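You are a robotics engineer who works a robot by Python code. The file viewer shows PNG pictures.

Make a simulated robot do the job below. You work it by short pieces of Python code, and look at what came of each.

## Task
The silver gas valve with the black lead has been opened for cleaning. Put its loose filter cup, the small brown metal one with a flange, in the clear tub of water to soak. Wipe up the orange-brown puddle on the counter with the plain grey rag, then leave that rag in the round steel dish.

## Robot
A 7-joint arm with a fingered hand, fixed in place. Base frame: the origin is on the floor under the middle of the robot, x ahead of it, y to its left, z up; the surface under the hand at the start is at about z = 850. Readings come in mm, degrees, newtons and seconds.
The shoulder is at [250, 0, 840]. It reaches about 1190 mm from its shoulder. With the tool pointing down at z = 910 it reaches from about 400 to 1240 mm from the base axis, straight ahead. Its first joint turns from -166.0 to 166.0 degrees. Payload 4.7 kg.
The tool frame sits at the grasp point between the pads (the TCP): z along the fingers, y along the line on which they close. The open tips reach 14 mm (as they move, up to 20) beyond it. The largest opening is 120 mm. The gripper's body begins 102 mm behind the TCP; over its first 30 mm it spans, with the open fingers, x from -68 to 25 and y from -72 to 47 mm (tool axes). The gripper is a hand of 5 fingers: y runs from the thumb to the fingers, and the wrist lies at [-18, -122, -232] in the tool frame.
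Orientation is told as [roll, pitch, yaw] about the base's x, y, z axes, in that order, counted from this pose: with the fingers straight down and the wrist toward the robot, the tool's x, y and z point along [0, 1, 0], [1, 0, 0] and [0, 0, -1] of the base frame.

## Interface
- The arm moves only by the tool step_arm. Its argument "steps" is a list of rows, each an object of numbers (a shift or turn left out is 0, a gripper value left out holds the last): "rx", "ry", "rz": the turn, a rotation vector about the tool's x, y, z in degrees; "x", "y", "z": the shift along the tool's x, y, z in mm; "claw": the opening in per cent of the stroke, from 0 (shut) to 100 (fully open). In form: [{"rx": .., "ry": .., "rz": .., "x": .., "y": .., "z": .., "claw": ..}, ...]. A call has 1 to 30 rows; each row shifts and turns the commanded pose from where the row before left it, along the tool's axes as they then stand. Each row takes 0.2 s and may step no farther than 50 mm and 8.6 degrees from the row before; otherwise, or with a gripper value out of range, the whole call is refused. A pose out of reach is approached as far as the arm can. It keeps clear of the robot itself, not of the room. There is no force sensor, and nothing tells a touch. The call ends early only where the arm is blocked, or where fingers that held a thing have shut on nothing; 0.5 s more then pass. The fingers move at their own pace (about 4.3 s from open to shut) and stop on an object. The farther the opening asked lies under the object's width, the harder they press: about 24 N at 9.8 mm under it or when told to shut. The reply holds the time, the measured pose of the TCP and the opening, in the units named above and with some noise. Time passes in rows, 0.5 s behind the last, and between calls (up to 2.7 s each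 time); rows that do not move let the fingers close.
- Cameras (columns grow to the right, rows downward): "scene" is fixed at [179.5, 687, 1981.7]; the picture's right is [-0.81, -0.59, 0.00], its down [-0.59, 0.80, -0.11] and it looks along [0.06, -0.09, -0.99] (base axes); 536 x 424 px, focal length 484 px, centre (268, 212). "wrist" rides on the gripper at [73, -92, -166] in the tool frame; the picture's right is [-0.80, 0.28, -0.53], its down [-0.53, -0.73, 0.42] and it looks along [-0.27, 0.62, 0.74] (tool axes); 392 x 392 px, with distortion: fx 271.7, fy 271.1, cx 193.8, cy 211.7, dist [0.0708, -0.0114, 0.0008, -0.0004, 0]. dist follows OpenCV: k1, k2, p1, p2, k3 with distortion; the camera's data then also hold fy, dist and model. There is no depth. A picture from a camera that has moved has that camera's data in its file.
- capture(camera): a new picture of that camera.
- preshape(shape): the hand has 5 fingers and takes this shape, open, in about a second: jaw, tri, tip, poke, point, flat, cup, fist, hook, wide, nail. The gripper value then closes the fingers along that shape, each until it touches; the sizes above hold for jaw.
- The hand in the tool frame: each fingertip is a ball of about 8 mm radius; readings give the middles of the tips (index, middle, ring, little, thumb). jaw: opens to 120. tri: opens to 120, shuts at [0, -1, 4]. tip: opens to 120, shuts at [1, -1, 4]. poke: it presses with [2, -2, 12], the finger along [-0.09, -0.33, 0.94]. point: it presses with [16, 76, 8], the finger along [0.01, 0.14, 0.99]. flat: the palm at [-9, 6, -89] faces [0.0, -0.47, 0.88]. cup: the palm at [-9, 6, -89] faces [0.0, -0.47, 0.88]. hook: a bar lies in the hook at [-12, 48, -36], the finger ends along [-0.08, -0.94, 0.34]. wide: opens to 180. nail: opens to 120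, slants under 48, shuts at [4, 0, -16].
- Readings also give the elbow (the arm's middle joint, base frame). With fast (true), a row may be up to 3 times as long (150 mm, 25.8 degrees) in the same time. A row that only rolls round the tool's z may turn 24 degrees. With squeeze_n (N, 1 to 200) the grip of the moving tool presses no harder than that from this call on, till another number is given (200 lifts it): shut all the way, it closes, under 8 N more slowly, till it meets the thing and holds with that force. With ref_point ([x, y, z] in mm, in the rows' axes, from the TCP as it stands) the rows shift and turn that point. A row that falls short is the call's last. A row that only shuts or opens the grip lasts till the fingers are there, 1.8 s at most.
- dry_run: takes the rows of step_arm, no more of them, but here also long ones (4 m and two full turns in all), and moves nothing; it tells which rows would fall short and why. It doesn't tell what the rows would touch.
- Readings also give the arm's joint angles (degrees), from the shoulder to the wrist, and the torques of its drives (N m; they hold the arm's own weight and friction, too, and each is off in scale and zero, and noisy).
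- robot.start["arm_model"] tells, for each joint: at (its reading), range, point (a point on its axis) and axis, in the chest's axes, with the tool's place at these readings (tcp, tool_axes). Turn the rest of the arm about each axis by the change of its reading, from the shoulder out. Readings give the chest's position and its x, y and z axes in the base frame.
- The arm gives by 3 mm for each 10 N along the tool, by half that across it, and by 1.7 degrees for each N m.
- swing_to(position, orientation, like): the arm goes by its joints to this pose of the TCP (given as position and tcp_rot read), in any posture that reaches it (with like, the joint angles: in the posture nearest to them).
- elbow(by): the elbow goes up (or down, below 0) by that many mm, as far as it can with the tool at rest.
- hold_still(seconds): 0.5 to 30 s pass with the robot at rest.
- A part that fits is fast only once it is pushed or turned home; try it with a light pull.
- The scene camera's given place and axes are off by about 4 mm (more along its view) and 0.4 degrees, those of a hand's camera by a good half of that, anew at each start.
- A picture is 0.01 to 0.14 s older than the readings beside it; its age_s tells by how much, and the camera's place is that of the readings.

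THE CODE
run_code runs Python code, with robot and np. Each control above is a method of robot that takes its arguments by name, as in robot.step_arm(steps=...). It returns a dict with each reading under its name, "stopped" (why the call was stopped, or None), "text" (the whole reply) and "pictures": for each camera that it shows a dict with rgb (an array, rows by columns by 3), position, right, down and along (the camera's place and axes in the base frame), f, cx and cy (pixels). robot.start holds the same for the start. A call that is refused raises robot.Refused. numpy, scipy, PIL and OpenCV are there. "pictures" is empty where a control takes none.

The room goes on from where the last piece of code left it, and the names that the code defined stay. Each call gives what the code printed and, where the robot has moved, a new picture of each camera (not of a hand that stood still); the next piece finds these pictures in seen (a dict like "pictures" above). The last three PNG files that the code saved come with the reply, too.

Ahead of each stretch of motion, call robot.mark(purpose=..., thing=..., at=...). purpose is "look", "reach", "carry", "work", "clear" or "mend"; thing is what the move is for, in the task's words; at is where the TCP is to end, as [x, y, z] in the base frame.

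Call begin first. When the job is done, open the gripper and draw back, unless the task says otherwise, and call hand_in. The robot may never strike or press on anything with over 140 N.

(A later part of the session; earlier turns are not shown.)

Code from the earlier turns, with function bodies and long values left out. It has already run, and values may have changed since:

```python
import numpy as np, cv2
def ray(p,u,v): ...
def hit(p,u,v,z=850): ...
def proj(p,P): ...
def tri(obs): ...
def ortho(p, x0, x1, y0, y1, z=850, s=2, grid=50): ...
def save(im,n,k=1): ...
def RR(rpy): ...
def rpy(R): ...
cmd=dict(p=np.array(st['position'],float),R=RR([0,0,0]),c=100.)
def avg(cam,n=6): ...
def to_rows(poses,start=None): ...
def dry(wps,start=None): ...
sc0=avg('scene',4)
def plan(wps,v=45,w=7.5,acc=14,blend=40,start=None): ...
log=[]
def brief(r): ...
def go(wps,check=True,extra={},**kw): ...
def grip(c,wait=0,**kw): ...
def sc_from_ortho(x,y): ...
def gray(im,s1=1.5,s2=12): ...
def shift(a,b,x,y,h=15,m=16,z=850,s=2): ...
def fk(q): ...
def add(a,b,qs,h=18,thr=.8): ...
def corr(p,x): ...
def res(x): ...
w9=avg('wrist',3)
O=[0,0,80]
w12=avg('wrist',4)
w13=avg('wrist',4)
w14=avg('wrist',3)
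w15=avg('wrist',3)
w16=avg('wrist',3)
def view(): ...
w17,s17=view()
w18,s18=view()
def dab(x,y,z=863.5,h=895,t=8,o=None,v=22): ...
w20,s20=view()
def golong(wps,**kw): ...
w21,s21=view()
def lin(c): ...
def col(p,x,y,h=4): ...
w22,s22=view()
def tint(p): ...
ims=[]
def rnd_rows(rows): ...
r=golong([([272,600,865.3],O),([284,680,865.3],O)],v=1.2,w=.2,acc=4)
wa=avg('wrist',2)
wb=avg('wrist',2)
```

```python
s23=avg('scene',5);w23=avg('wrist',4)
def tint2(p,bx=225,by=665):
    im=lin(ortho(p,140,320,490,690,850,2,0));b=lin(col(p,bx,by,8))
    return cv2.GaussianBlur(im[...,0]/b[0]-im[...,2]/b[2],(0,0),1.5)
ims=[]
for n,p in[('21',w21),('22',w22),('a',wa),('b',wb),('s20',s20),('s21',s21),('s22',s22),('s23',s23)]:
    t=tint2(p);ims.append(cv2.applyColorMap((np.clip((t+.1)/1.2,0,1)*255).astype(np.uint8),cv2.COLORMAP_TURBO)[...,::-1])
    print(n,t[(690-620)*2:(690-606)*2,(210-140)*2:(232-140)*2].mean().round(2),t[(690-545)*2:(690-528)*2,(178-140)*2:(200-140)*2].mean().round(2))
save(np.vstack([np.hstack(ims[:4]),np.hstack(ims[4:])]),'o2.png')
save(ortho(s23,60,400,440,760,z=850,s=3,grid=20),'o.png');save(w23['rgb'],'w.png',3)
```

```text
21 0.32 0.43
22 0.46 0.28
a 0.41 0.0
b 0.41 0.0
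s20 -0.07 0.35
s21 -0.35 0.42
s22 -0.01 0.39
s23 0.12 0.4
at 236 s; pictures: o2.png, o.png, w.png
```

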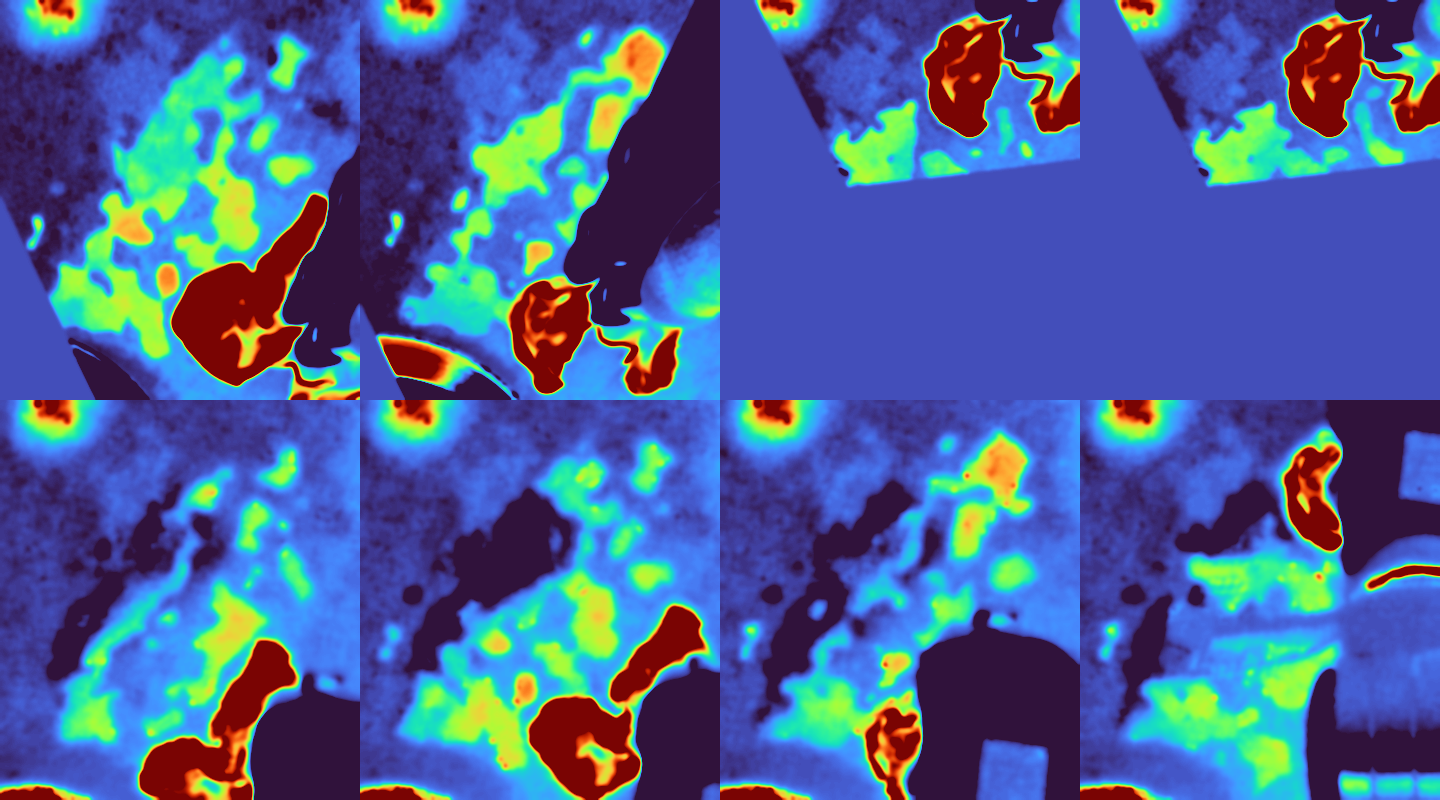

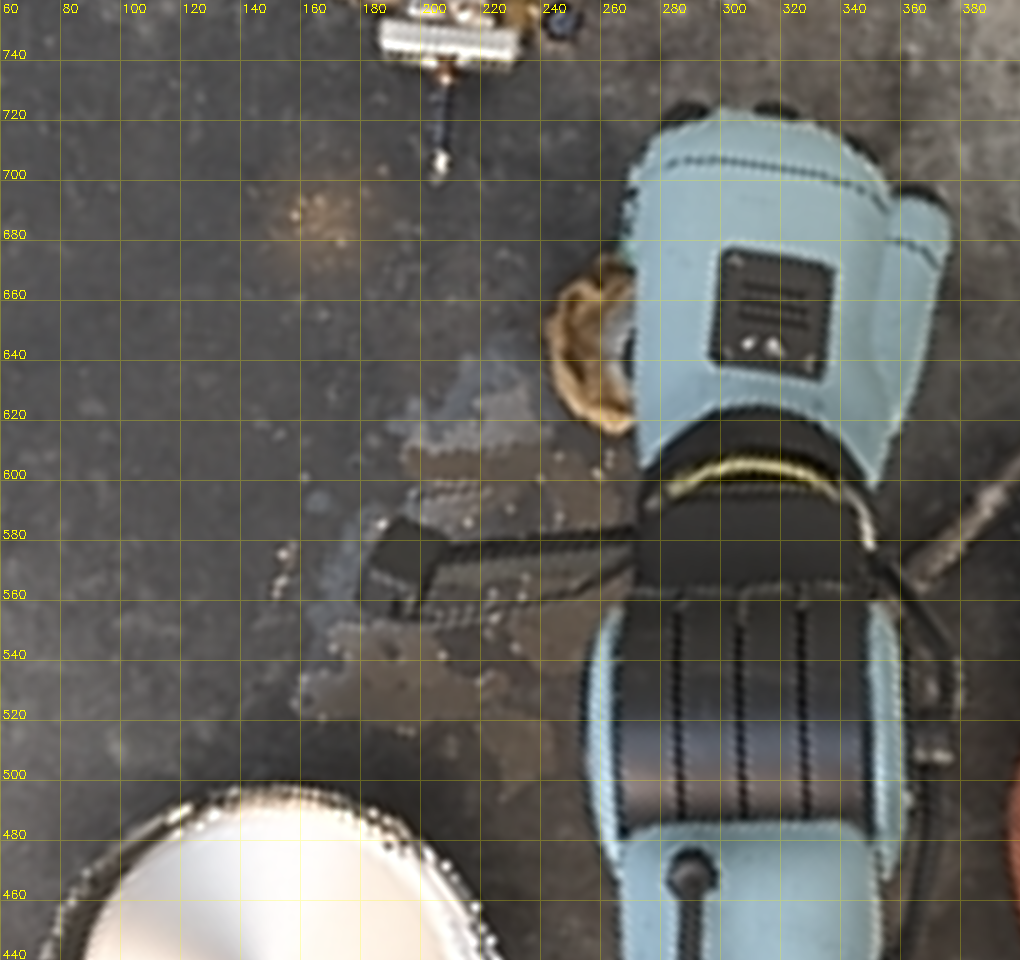

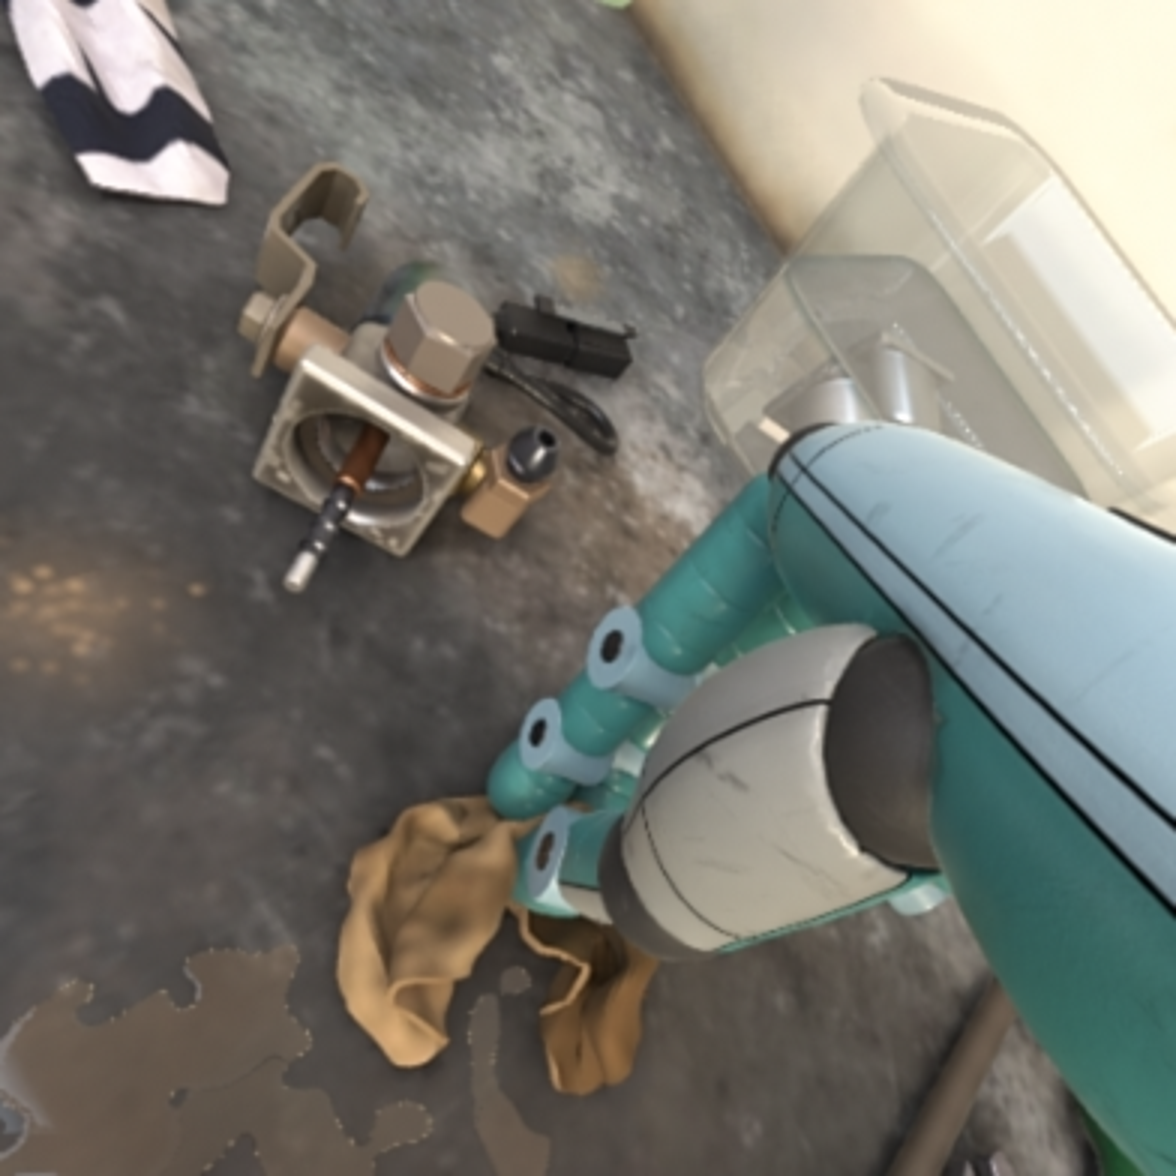

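```python
robot.mark(purpose='work',thing='orange-brown puddle',at=[202,560,865])
r=go([([282,670,935],O),([202,550,935],O),([202,560,865],O,None,14)],v=25,w=5,blend=20,acc=8)
w24,s24=view()
```

```text
16 rows
t 239.2 pos [201.7, 562.2, 866.4] rot [0.0, -0.1, 80.0] grip 0.0 stopped None
 tips [[10.9, 0.4, 4.0], [-10.2, 3.4, 5.2], [-30.0, -4.9, -77.7], [-44.2, -7.3, -84.3], [-2.2, -13.0, 5.2]]
 q [-96.8, -7.2, 19.3, 112.9, -28.2, 21.5, 40.1] tau [-1.31, -14.09, -19.58, -7.96, -0.09, -0.94, 0.19] elbow [243.8, 60.2, 1312.5]
at 239 s; pictures: scene, wrist, w.png, o.png, o2.png
```

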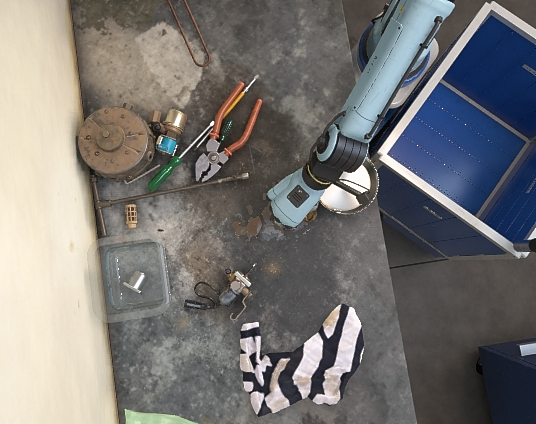

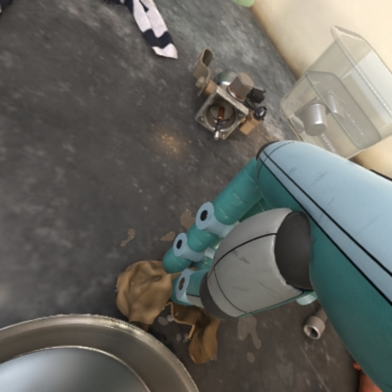

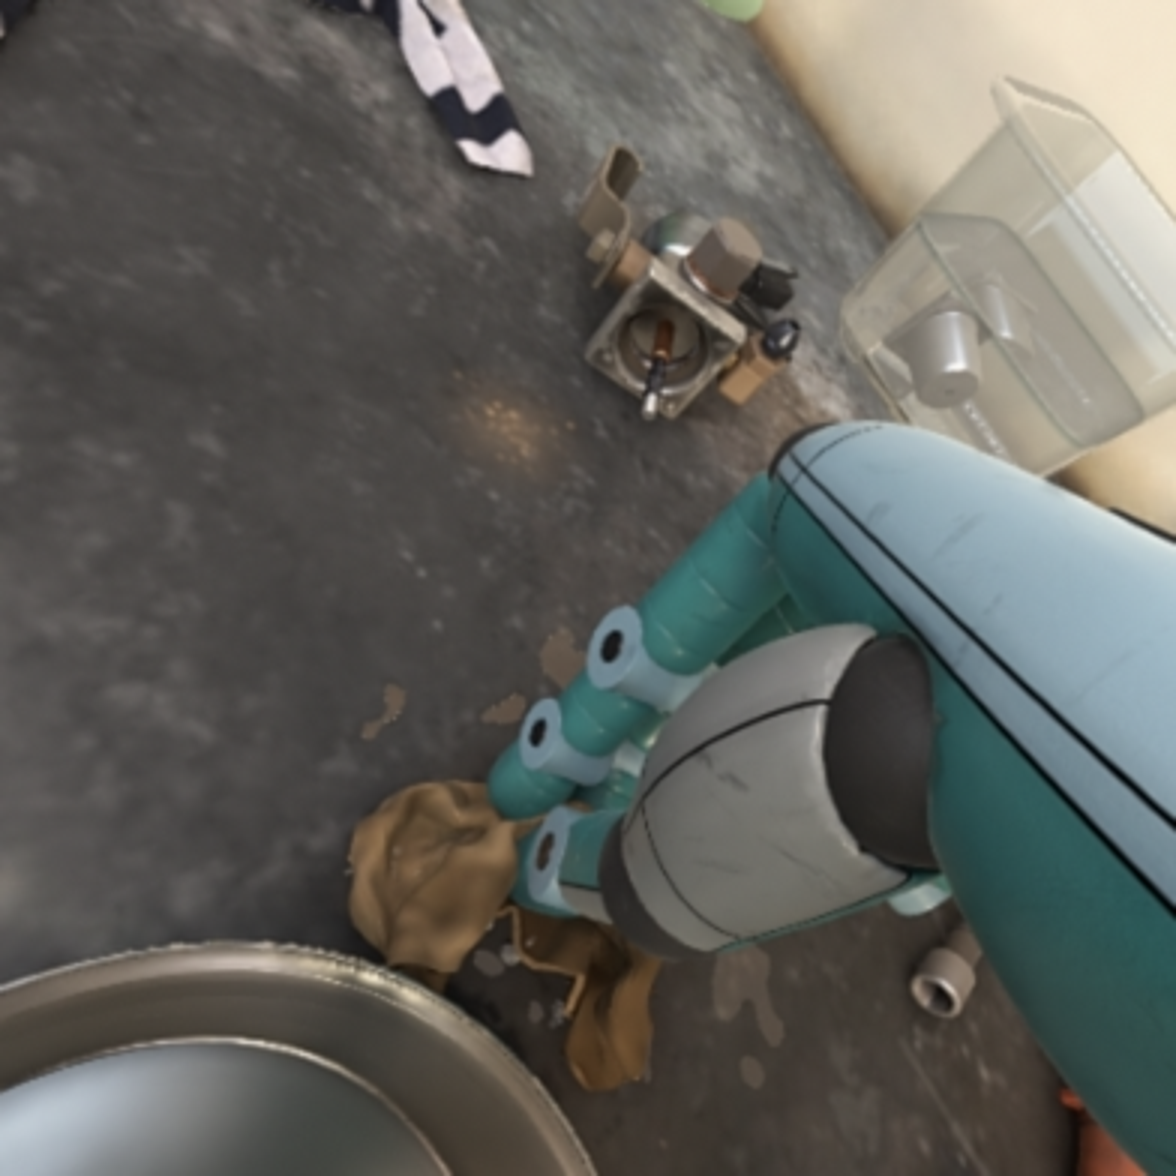

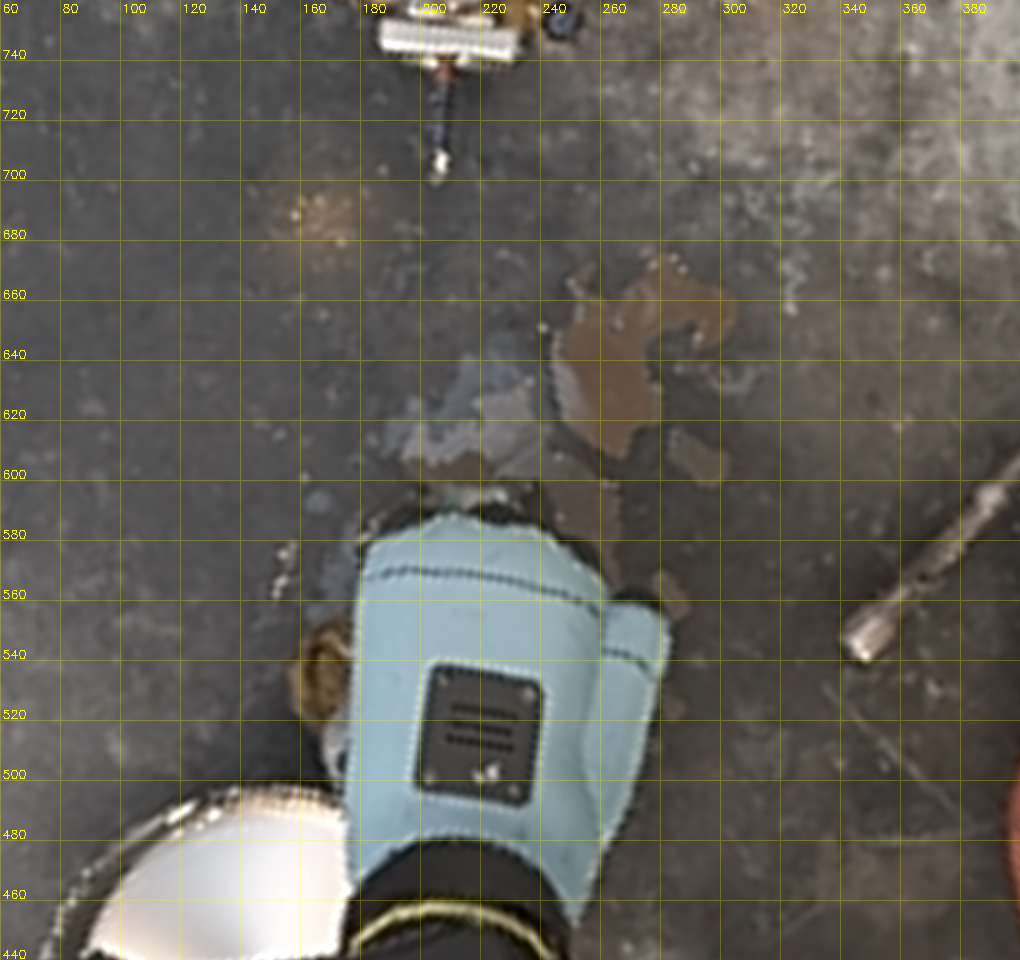

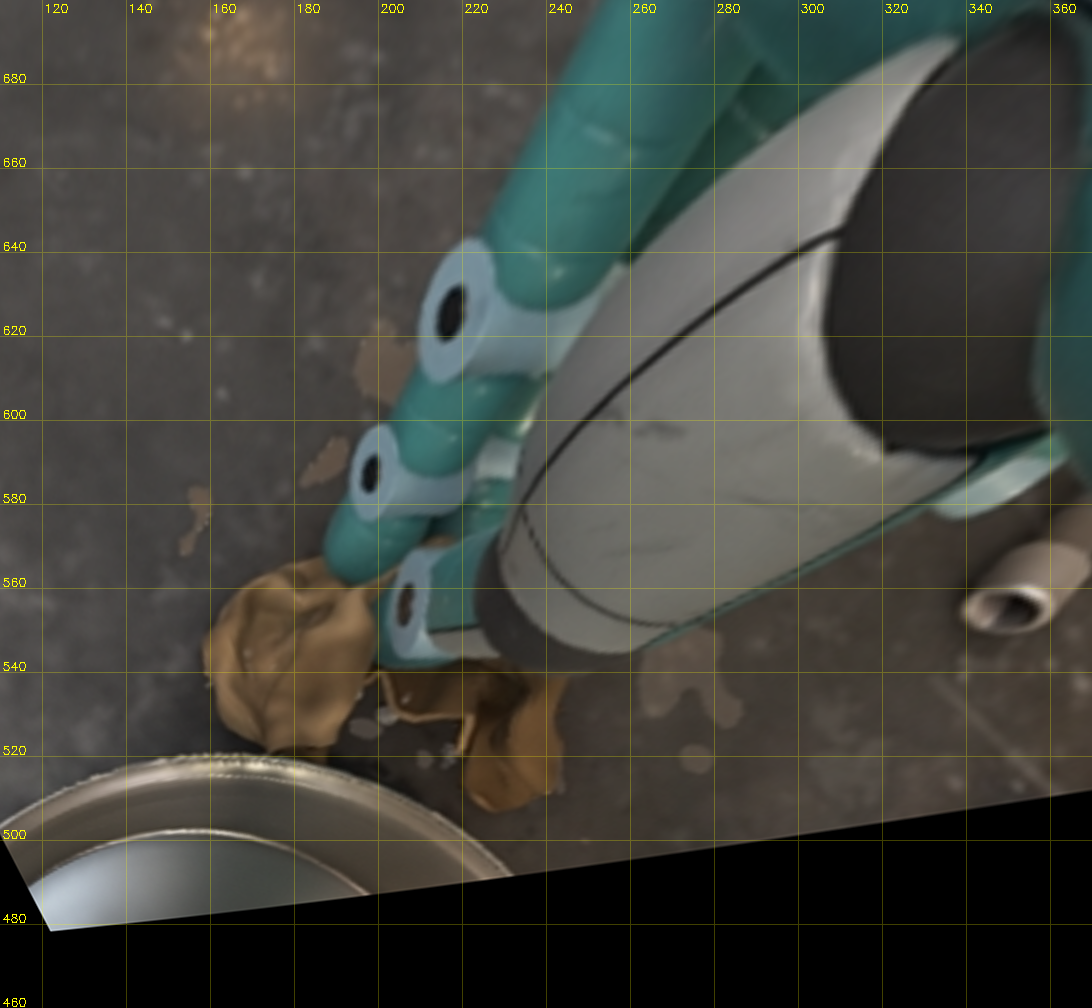

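```python
robot.mark(purpose='work',thing='orange-brown puddle',at=[280,668,865])
cmd['p'][:2]=log[-1]['position'][:2]
robot.hold_still(seconds=6)
sa=avg('scene',3);wa=avg('wrist',2)
r=golong([([234,630,864.5],O),([280,668,864.5],O)],v=1.6,w=.3,acc=4);cmd['p'][:2]=r['position'][:2]
robot.hold_still(seconds=12)
wb=avg('wrist',2)
robot.mark(purpose='work',thing='orange-brown puddle',at=[268,545,865])
r=go([([280,660,935],O),([268,535,935],O),([268,545,865],O,None,14)],v=25,w=5,blend=20,acc=8)
w25,s25=view()
save(np.hstack([ortho(w,130,330,490,700,z=850,s=2.8,grid=20) for w in(sa,wa,wb)]),'w.png')
```

```text
84 rows
251.2 [219.3, 600.2, 865.8] [220.9 602.5 864.7] [0.52, -18.03, -22.78, -9.55, -0.5, -0.86, -0.01] [10.9, 0.4, 4.0] [-2.2, -13.0, 5.2] None
257.1 [244.6, 636.5, 865.7] [245.9 639.1 864.5] [0.88, -18.74, -23.21, -8.89, -0.52, -0.66, -0.1] [10.9, 0.4, 4.0] [-2.2, -13.0, 5.2] None
262.9 [277.0, 664.4, 866.6] [280.  668.  864.5] [0.96, -21.9, -24.13, -9.35, -0.46, -0.94, -0.01] [10.9, 0.4, 4.0] [-2.2, -13.0, 5.2] None
15 rows
t 278.2 pos [269.7, 546.8, 866.2] rot [0.0, -0.1, 80.0] grip 0.0 stopped None
 tips [[10.9, 0.4, 4.0], [-10.2, 3.2, 5.5], [-30.0, -4.9, -77.7], [-44.2, -7.3, -84.3], [-2.2, -13.0, 5.2]]
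 q [-87.8, -8.9, 18.6, 115.7, -14.9, 18.4, 20.4] tau [-0.58, -13.91, -20.25, -8.66, -0.06, -0.92, 0.06] elbow [251.3, 45.5, 1317.8]
at 278 s; pictures: scene, wrist, o.png, o2.png, w.png
```

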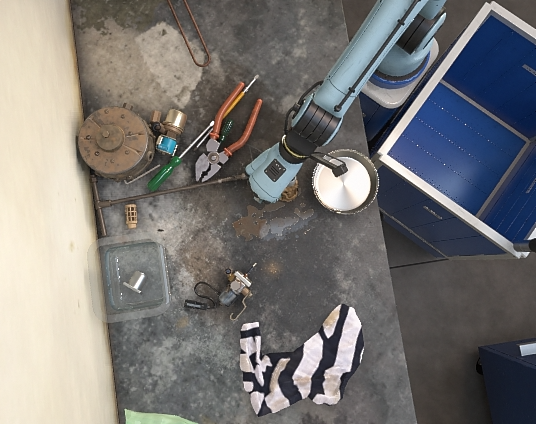

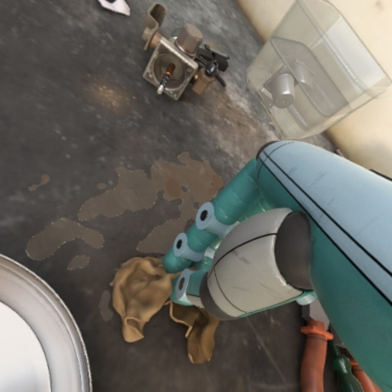

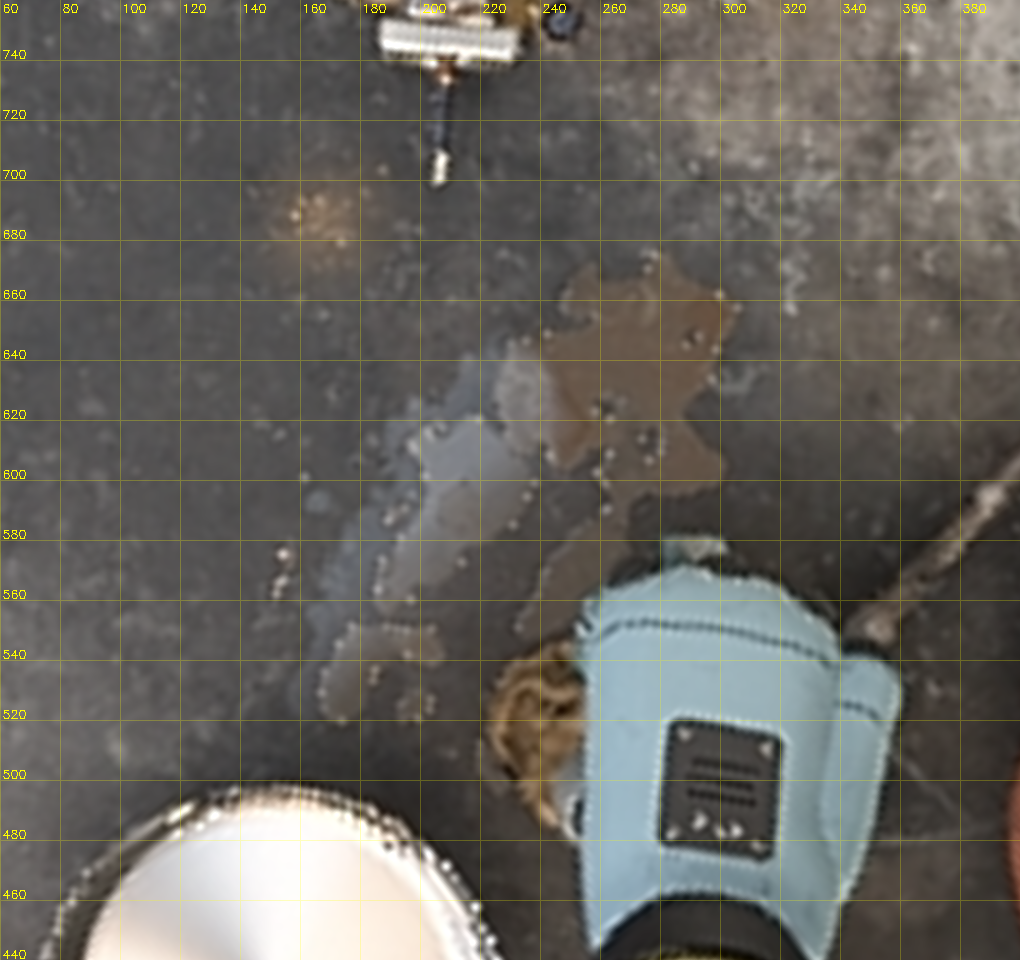

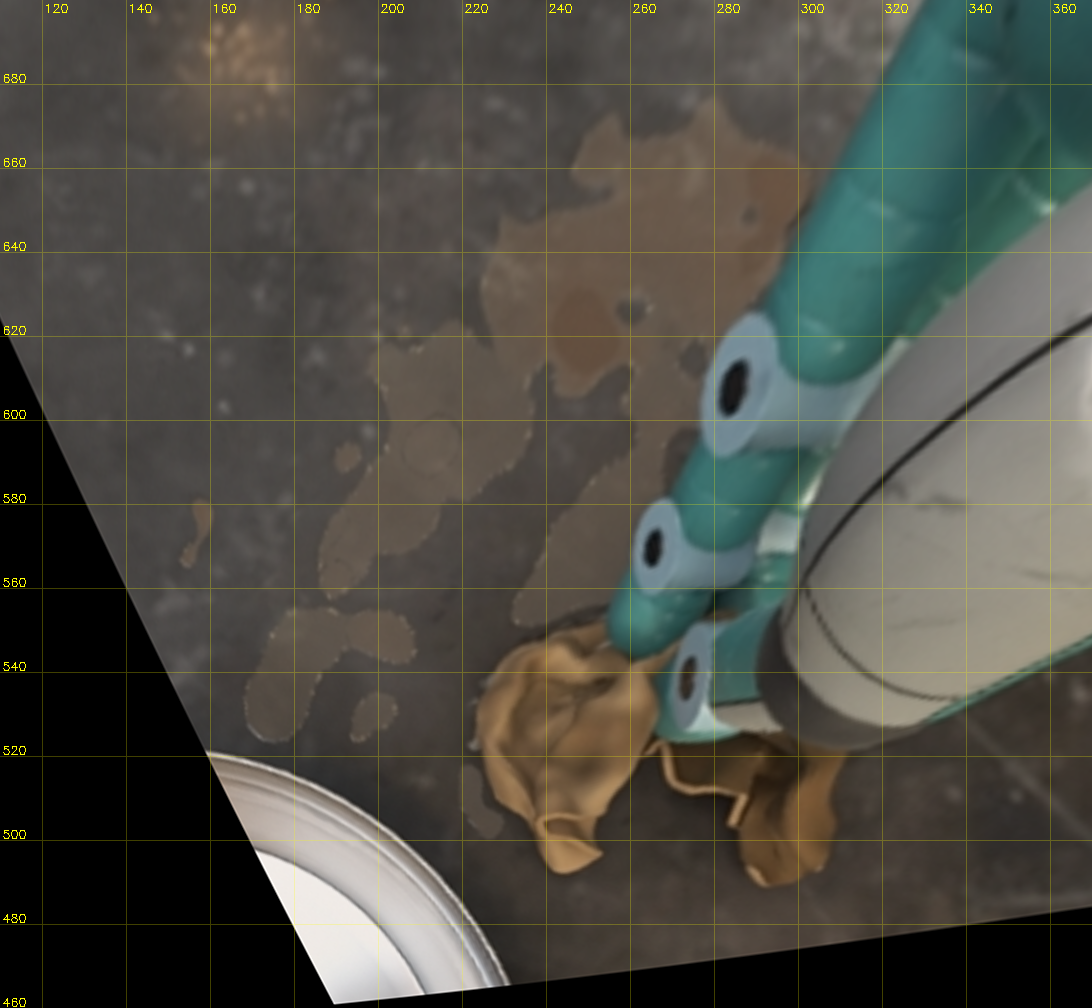

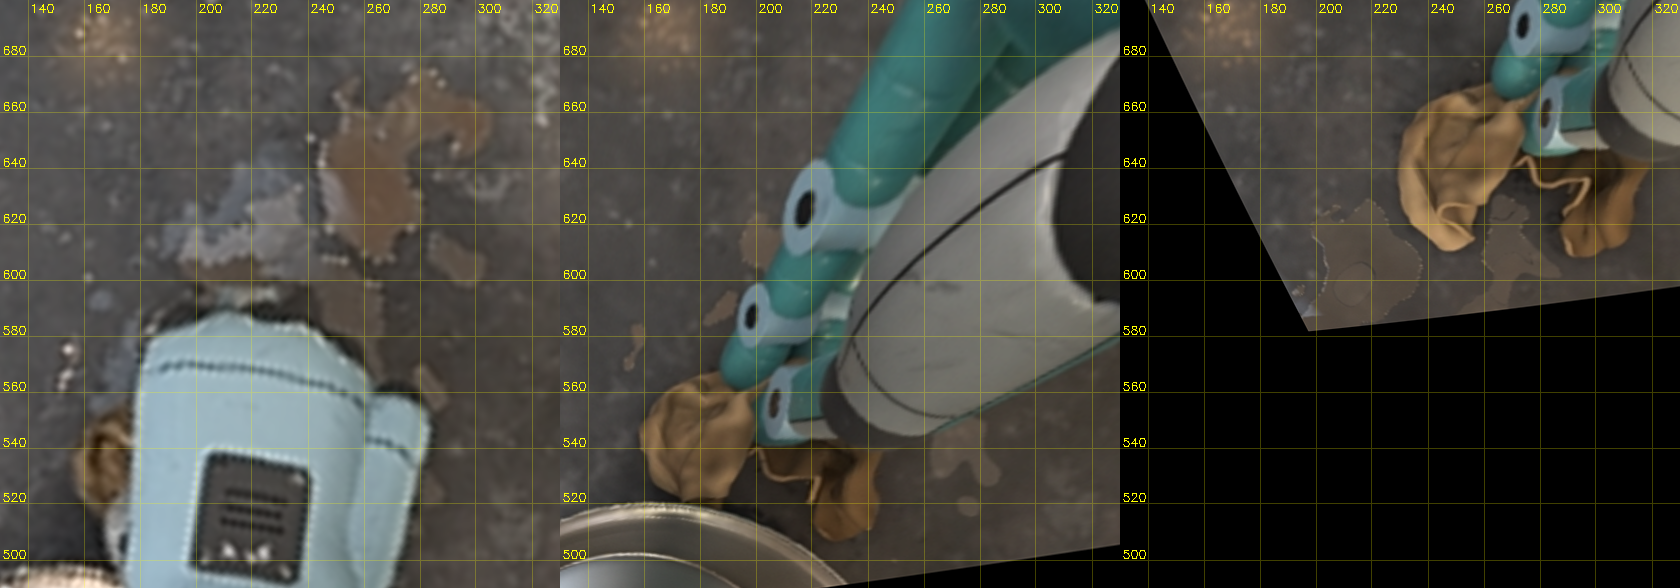

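```python
tiles=[]
for n,p,lp,fp in[('9',w9,(130,278),(195,335)),('12',w12,(132,277),(186,335)),('13',w13,(132,277),(186,335)),('14',w14,(130,255),(186,335)),('15',w15,(128,250),(190,325)),('16',w16,(128,250),(182,340)),('17',w17,(128,250),(170,325)),('18',w18,(122,260),(168,350)),('21',w21,(124,260),(172,338)),('22',w22,(140,285),(200,345)),('25',w25,(138,282),(200,345))]:
    a=lin(p['rgb']);g=a[235:255,240:262].reshape(-1,3).mean(0)
    o=[]
    for u,v in(lp,fp):
        c=a[v-8:v+8,u-8:u+8].reshape(-1,3).mean(0)/g;o.append((c/c[0]).round(2)[1:])
    print(n,o);tiles.append(p['rgb'][205:385,75:245])
save(np.vstack([np.hstack(tiles[1:6]),np.hstack(tiles[6:])]),'o.png',2)
```

```text
9 [array([0.96, 1.1 ]), array([0.89, 0.85])]
12 [array([0.72, 0.46]), array([0.63, 0.33])]
13 [array([0.62, 0.34]), array([0.54, 0.25])]
14 [array([0.71, 0.43]), array([0.64, 0.34])]
15 [array([0.61, 0.33]), array([0.54, 0.24])]
16 [array([0.61, 0.33]), array([0.55, 0.25])]
17 [array([0.61, 0.34]), array([0.55, 0.25])]
18 [array([0.61, 0.3 ]), array([0.57, 0.27])]
21 [array([0.61, 0.33]), array([0.55, 0.25])]
22 [array([0.62, 0.33]), array([0.54, 0.24])]
25 [array([0.62, 0.34]), array([0.54, 0.24])]
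at 278 s; pictures: o.png
```

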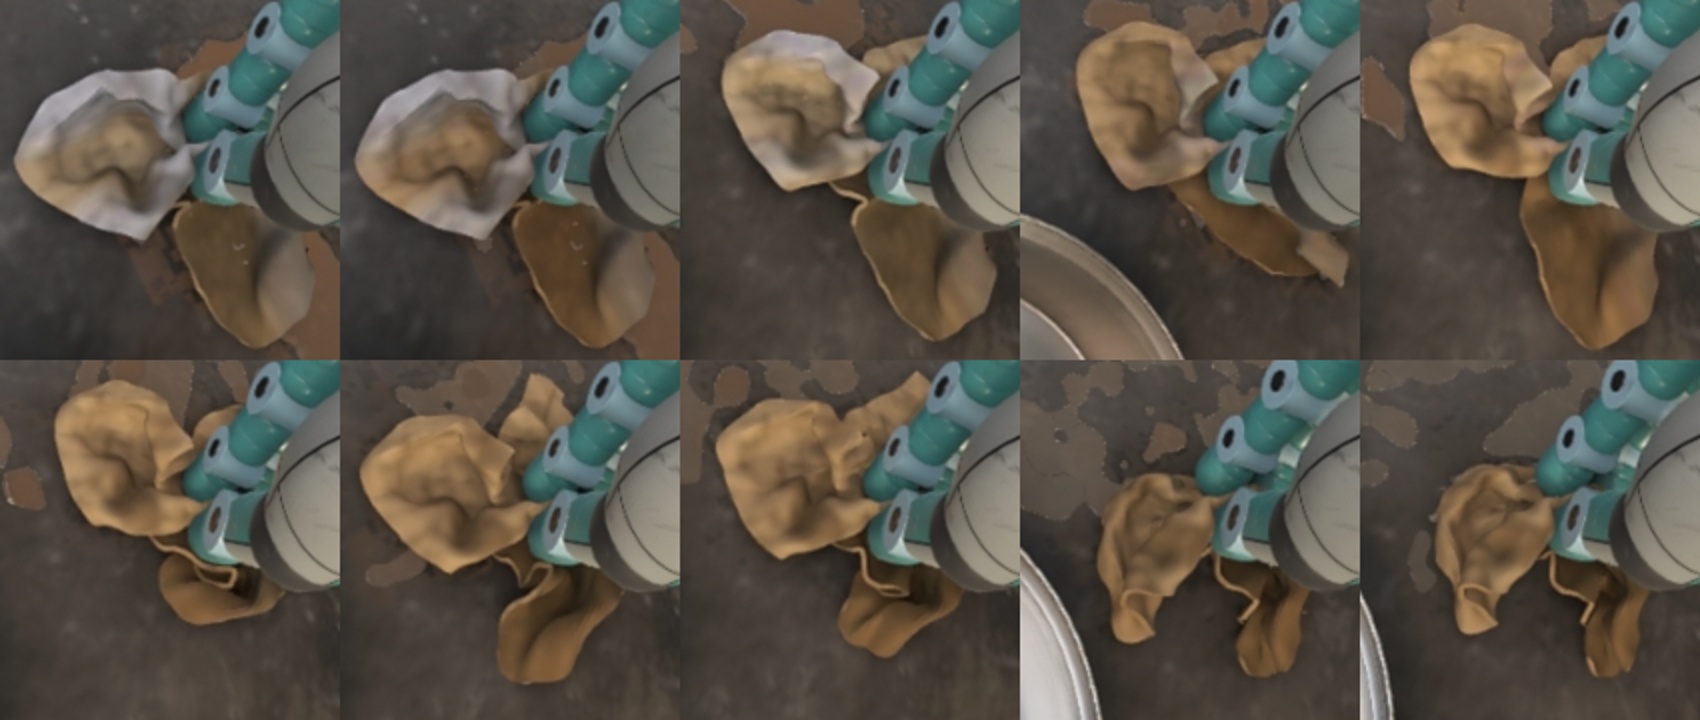

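```python
cmd['p'][:2]=log[-1]['position'][:2]
robot.mark(purpose='work',thing='orange-brown puddle',at=[212,560,864])
Z=863
r=go([([288,610,Z],O),([292,668,Z],O),([258,664,Z],O),([226,610,Z],O),([204,566,Z],O),([246,548,Z],O)],v=12.5,w=2,blend=16,acc=8,extra=dict(squeeze_n=20))
r=go([([280,590,Z],O),([284,640,Z],O),([256,640,Z],O),([246,590,Z],O),([222,556,Z],O)],v=12.5,w=2,blend=16,acc=8)
robot.mark(purpose='carry',thing='plain grey rag',at=[152,450,885])
r=go([([216,546,1000],O,None,28),([150,440,998],O,None,24)],v=28,w=5,blend=35,acc=8)
w26=avg('wrist',3);s26=avg('scene',4);save(w26['rgb'],'w.png',3);save(ortho(s26,40,400,320,740,z=850,s=2.8,grid=20),'o.png')
```

```text
26 rows
t 284.0 pos [244.2, 547.8, 864.7] rot [0.2, -0.1, 80.0] grip 0.0 stopped None
 tips [[9.5, 1.1, 3.3], [-16.4, 3.0, 4.1], [-30.0, -4.9, -77.7], [-44.2, -7.3, -84.3], [-3.6, -9.1, 4.1]]
 q [-91.2, -7.6, 16.6, 116.8, -21.1, 18.7, 29.2] tau [0.9, -12.33, -18.07, -7.38, -0.6, 0.21, -0.18] elbow [246.3, 47.1, 1313.8]
19 rows
t 288.1 pos [222.7, 557.3, 865.2] rot [0.1, -0.5, 80.0] grip 0.0 stopped None
 tips [[12.5, 2.8, 4.9], [-11.3, 4.8, 6.1], [-30.0, -4.9, -77.7], [-44.2, -7.3, -84.3], [-0.9, -7.3, 4.2]]
 q [-94.2, -7.5, 18.4, 114.5, -26.1, 19.8, 36.0] tau [-1.06, -13.62, -18.13, -5.91, 0.23, 0.06, 0.09] elbow [246.4, 54.7, 1313.5]
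13 rows
t 291.1 pos [150.4, 439.4, 995.7] rot [-0.1, -0.2, 80.0] grip 0.0 stopped None
 tips [[12.5, 2.8, 4.9], [-11.3, 4.8, 6.1], [-30.0, -4.9, -77.7], [-44.2, -7.3, -84.3], [-0.9, -7.3, 4.2]]
 q [-108.3, -21.7, 10.8, 117.9, -25.4, 42.1, 42.6] tau [-0.18, -8.95, -20.31, -11.86, -0.74, -0.87, 0.16] elbow [278.1, -90.7, 1313.7]
at 291 s; pictures: scene, wrist, w.png, o.png
```

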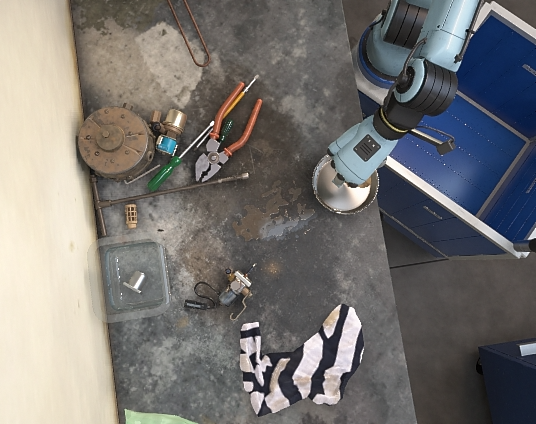

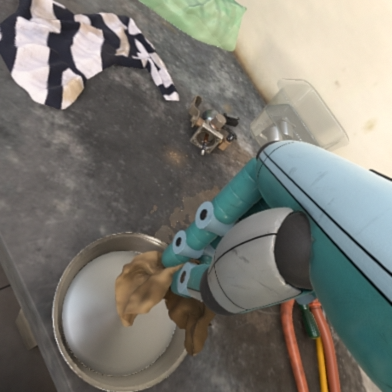

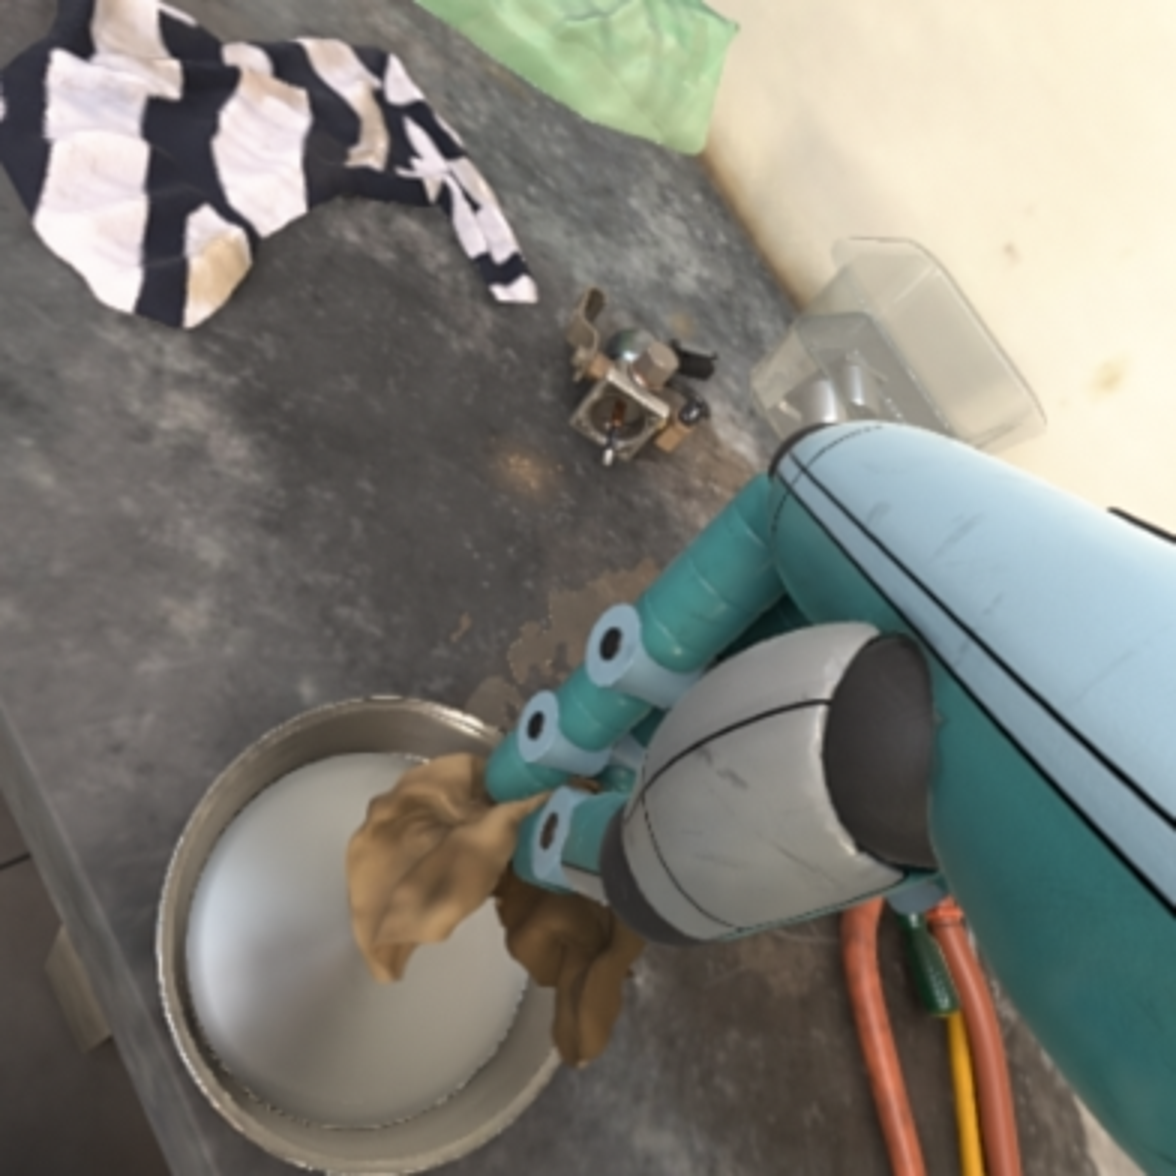

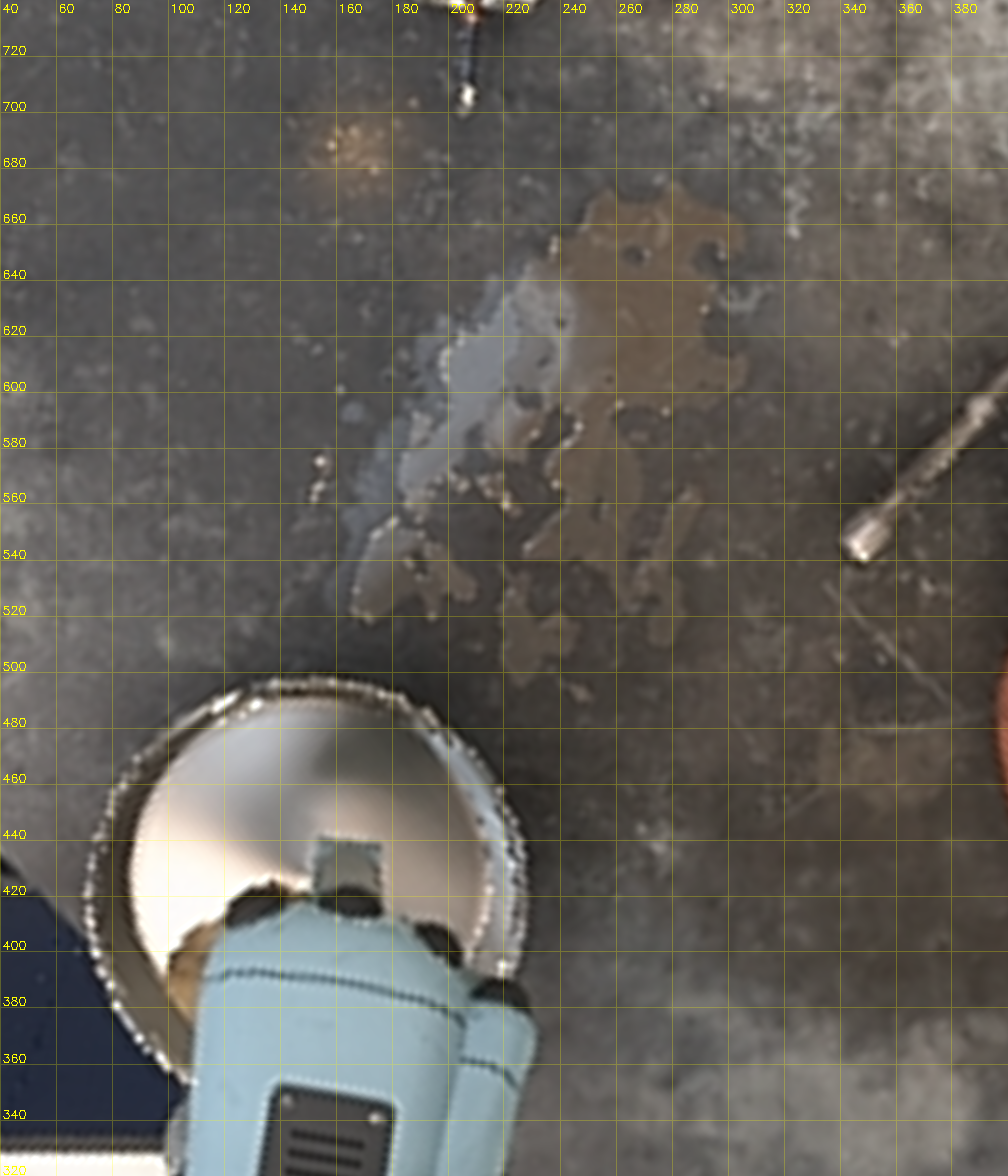

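```python
rim=[(158,950),(175,850),(230,760),(310,708),(385,697),(450,708),(180,1050),(250,1135),(480,1140),(545,1075)]
bot=[(187,940),(215,840),(290,770),(370,753),(215,1045),(290,1113),(360,1127),(450,1097),(515,1020)]
def circ(P):
    A=np.c_[2*P[:,:2],np.ones(len(P))];c=np.linalg.lstsq(A,(P[:,:2]**2).sum(1),rcond=None)[0];return c[:2].round(1),round(np.sqrt(c[2]+c[0]**2+c[1]**2),1)
for z in(875,885,895):print(z,circ(np.array([hit(w26,u/3-.33,v/3-.33,z) for u,v in rim])),78.5*(1982-z)/1132)
print(circ(np.array([hit(w26,u/3-.33,v/3-.33,851) for u,v in bot])))
s0c=ortho(sc0,120,340,470,700,z=850,s=3.5,grid=0);s1c=ortho(s26,120,340,470,700,z=850,s=3.5,grid=0);save(np.hstack([s0c,s1c]),'o.png')
```

```text
875 (array([155.8, 441.4]), np.float64(78.0)) 76.76634275618375
885 (array([152.5, 438.6]), np.float64(75.3)) 76.07287985865725
895 (array([149.3, 435.8]), np.float64(72.6)) 75.37941696113074
(array([155.9, 439.9]), np.float64(65.3))
at 291 s; pictures: o.png
```

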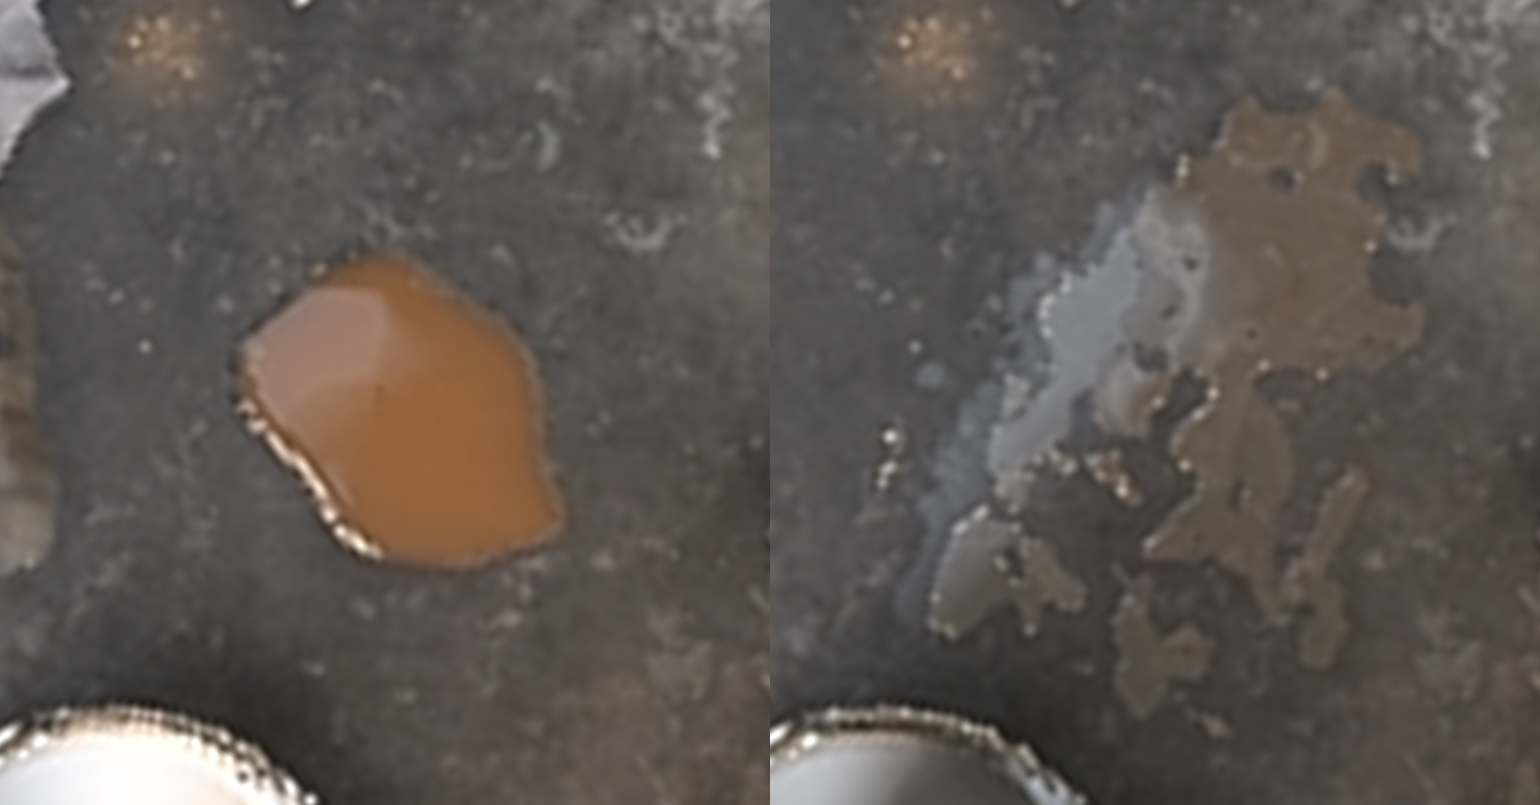

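```python
r=robot.hold_still(seconds=12);brief(r)
w27=avg('wrist',3);s27=avg('scene',4);save(np.hstack([w26['rgb'][190:,40:240],w27['rgb'][190:,40:240]]),'w.png',4)
save(np.hstack([ortho(s,60,340,400,700,z=850,s=2.8,grid=0) for s in(s26,s27)]),'o.png')
```

```text
t 303.6 pos [150.5, 439.7, 995.9] rot [0.0, -0.1, 80.0] grip 0.0 stopped None
 tips [[12.5, 2.8, 4.9], [-11.3, 4.8, 6.1], [-30.0, -4.9, -77.7], [-44.2, -7.3, -84.3], [-0.9, -7.3, 4.2]]
 q [-108.2, -21.6, 10.8, 117.9, -25.1, 42.1, 42.3] tau [-0.08, -8.92, -19.18, -11.87, -0.82, -0.98, 0.2] elbow [278.3, -88.1, 1313.4]
at 304 s; pictures: scene, wrist, w.png, o.png
```

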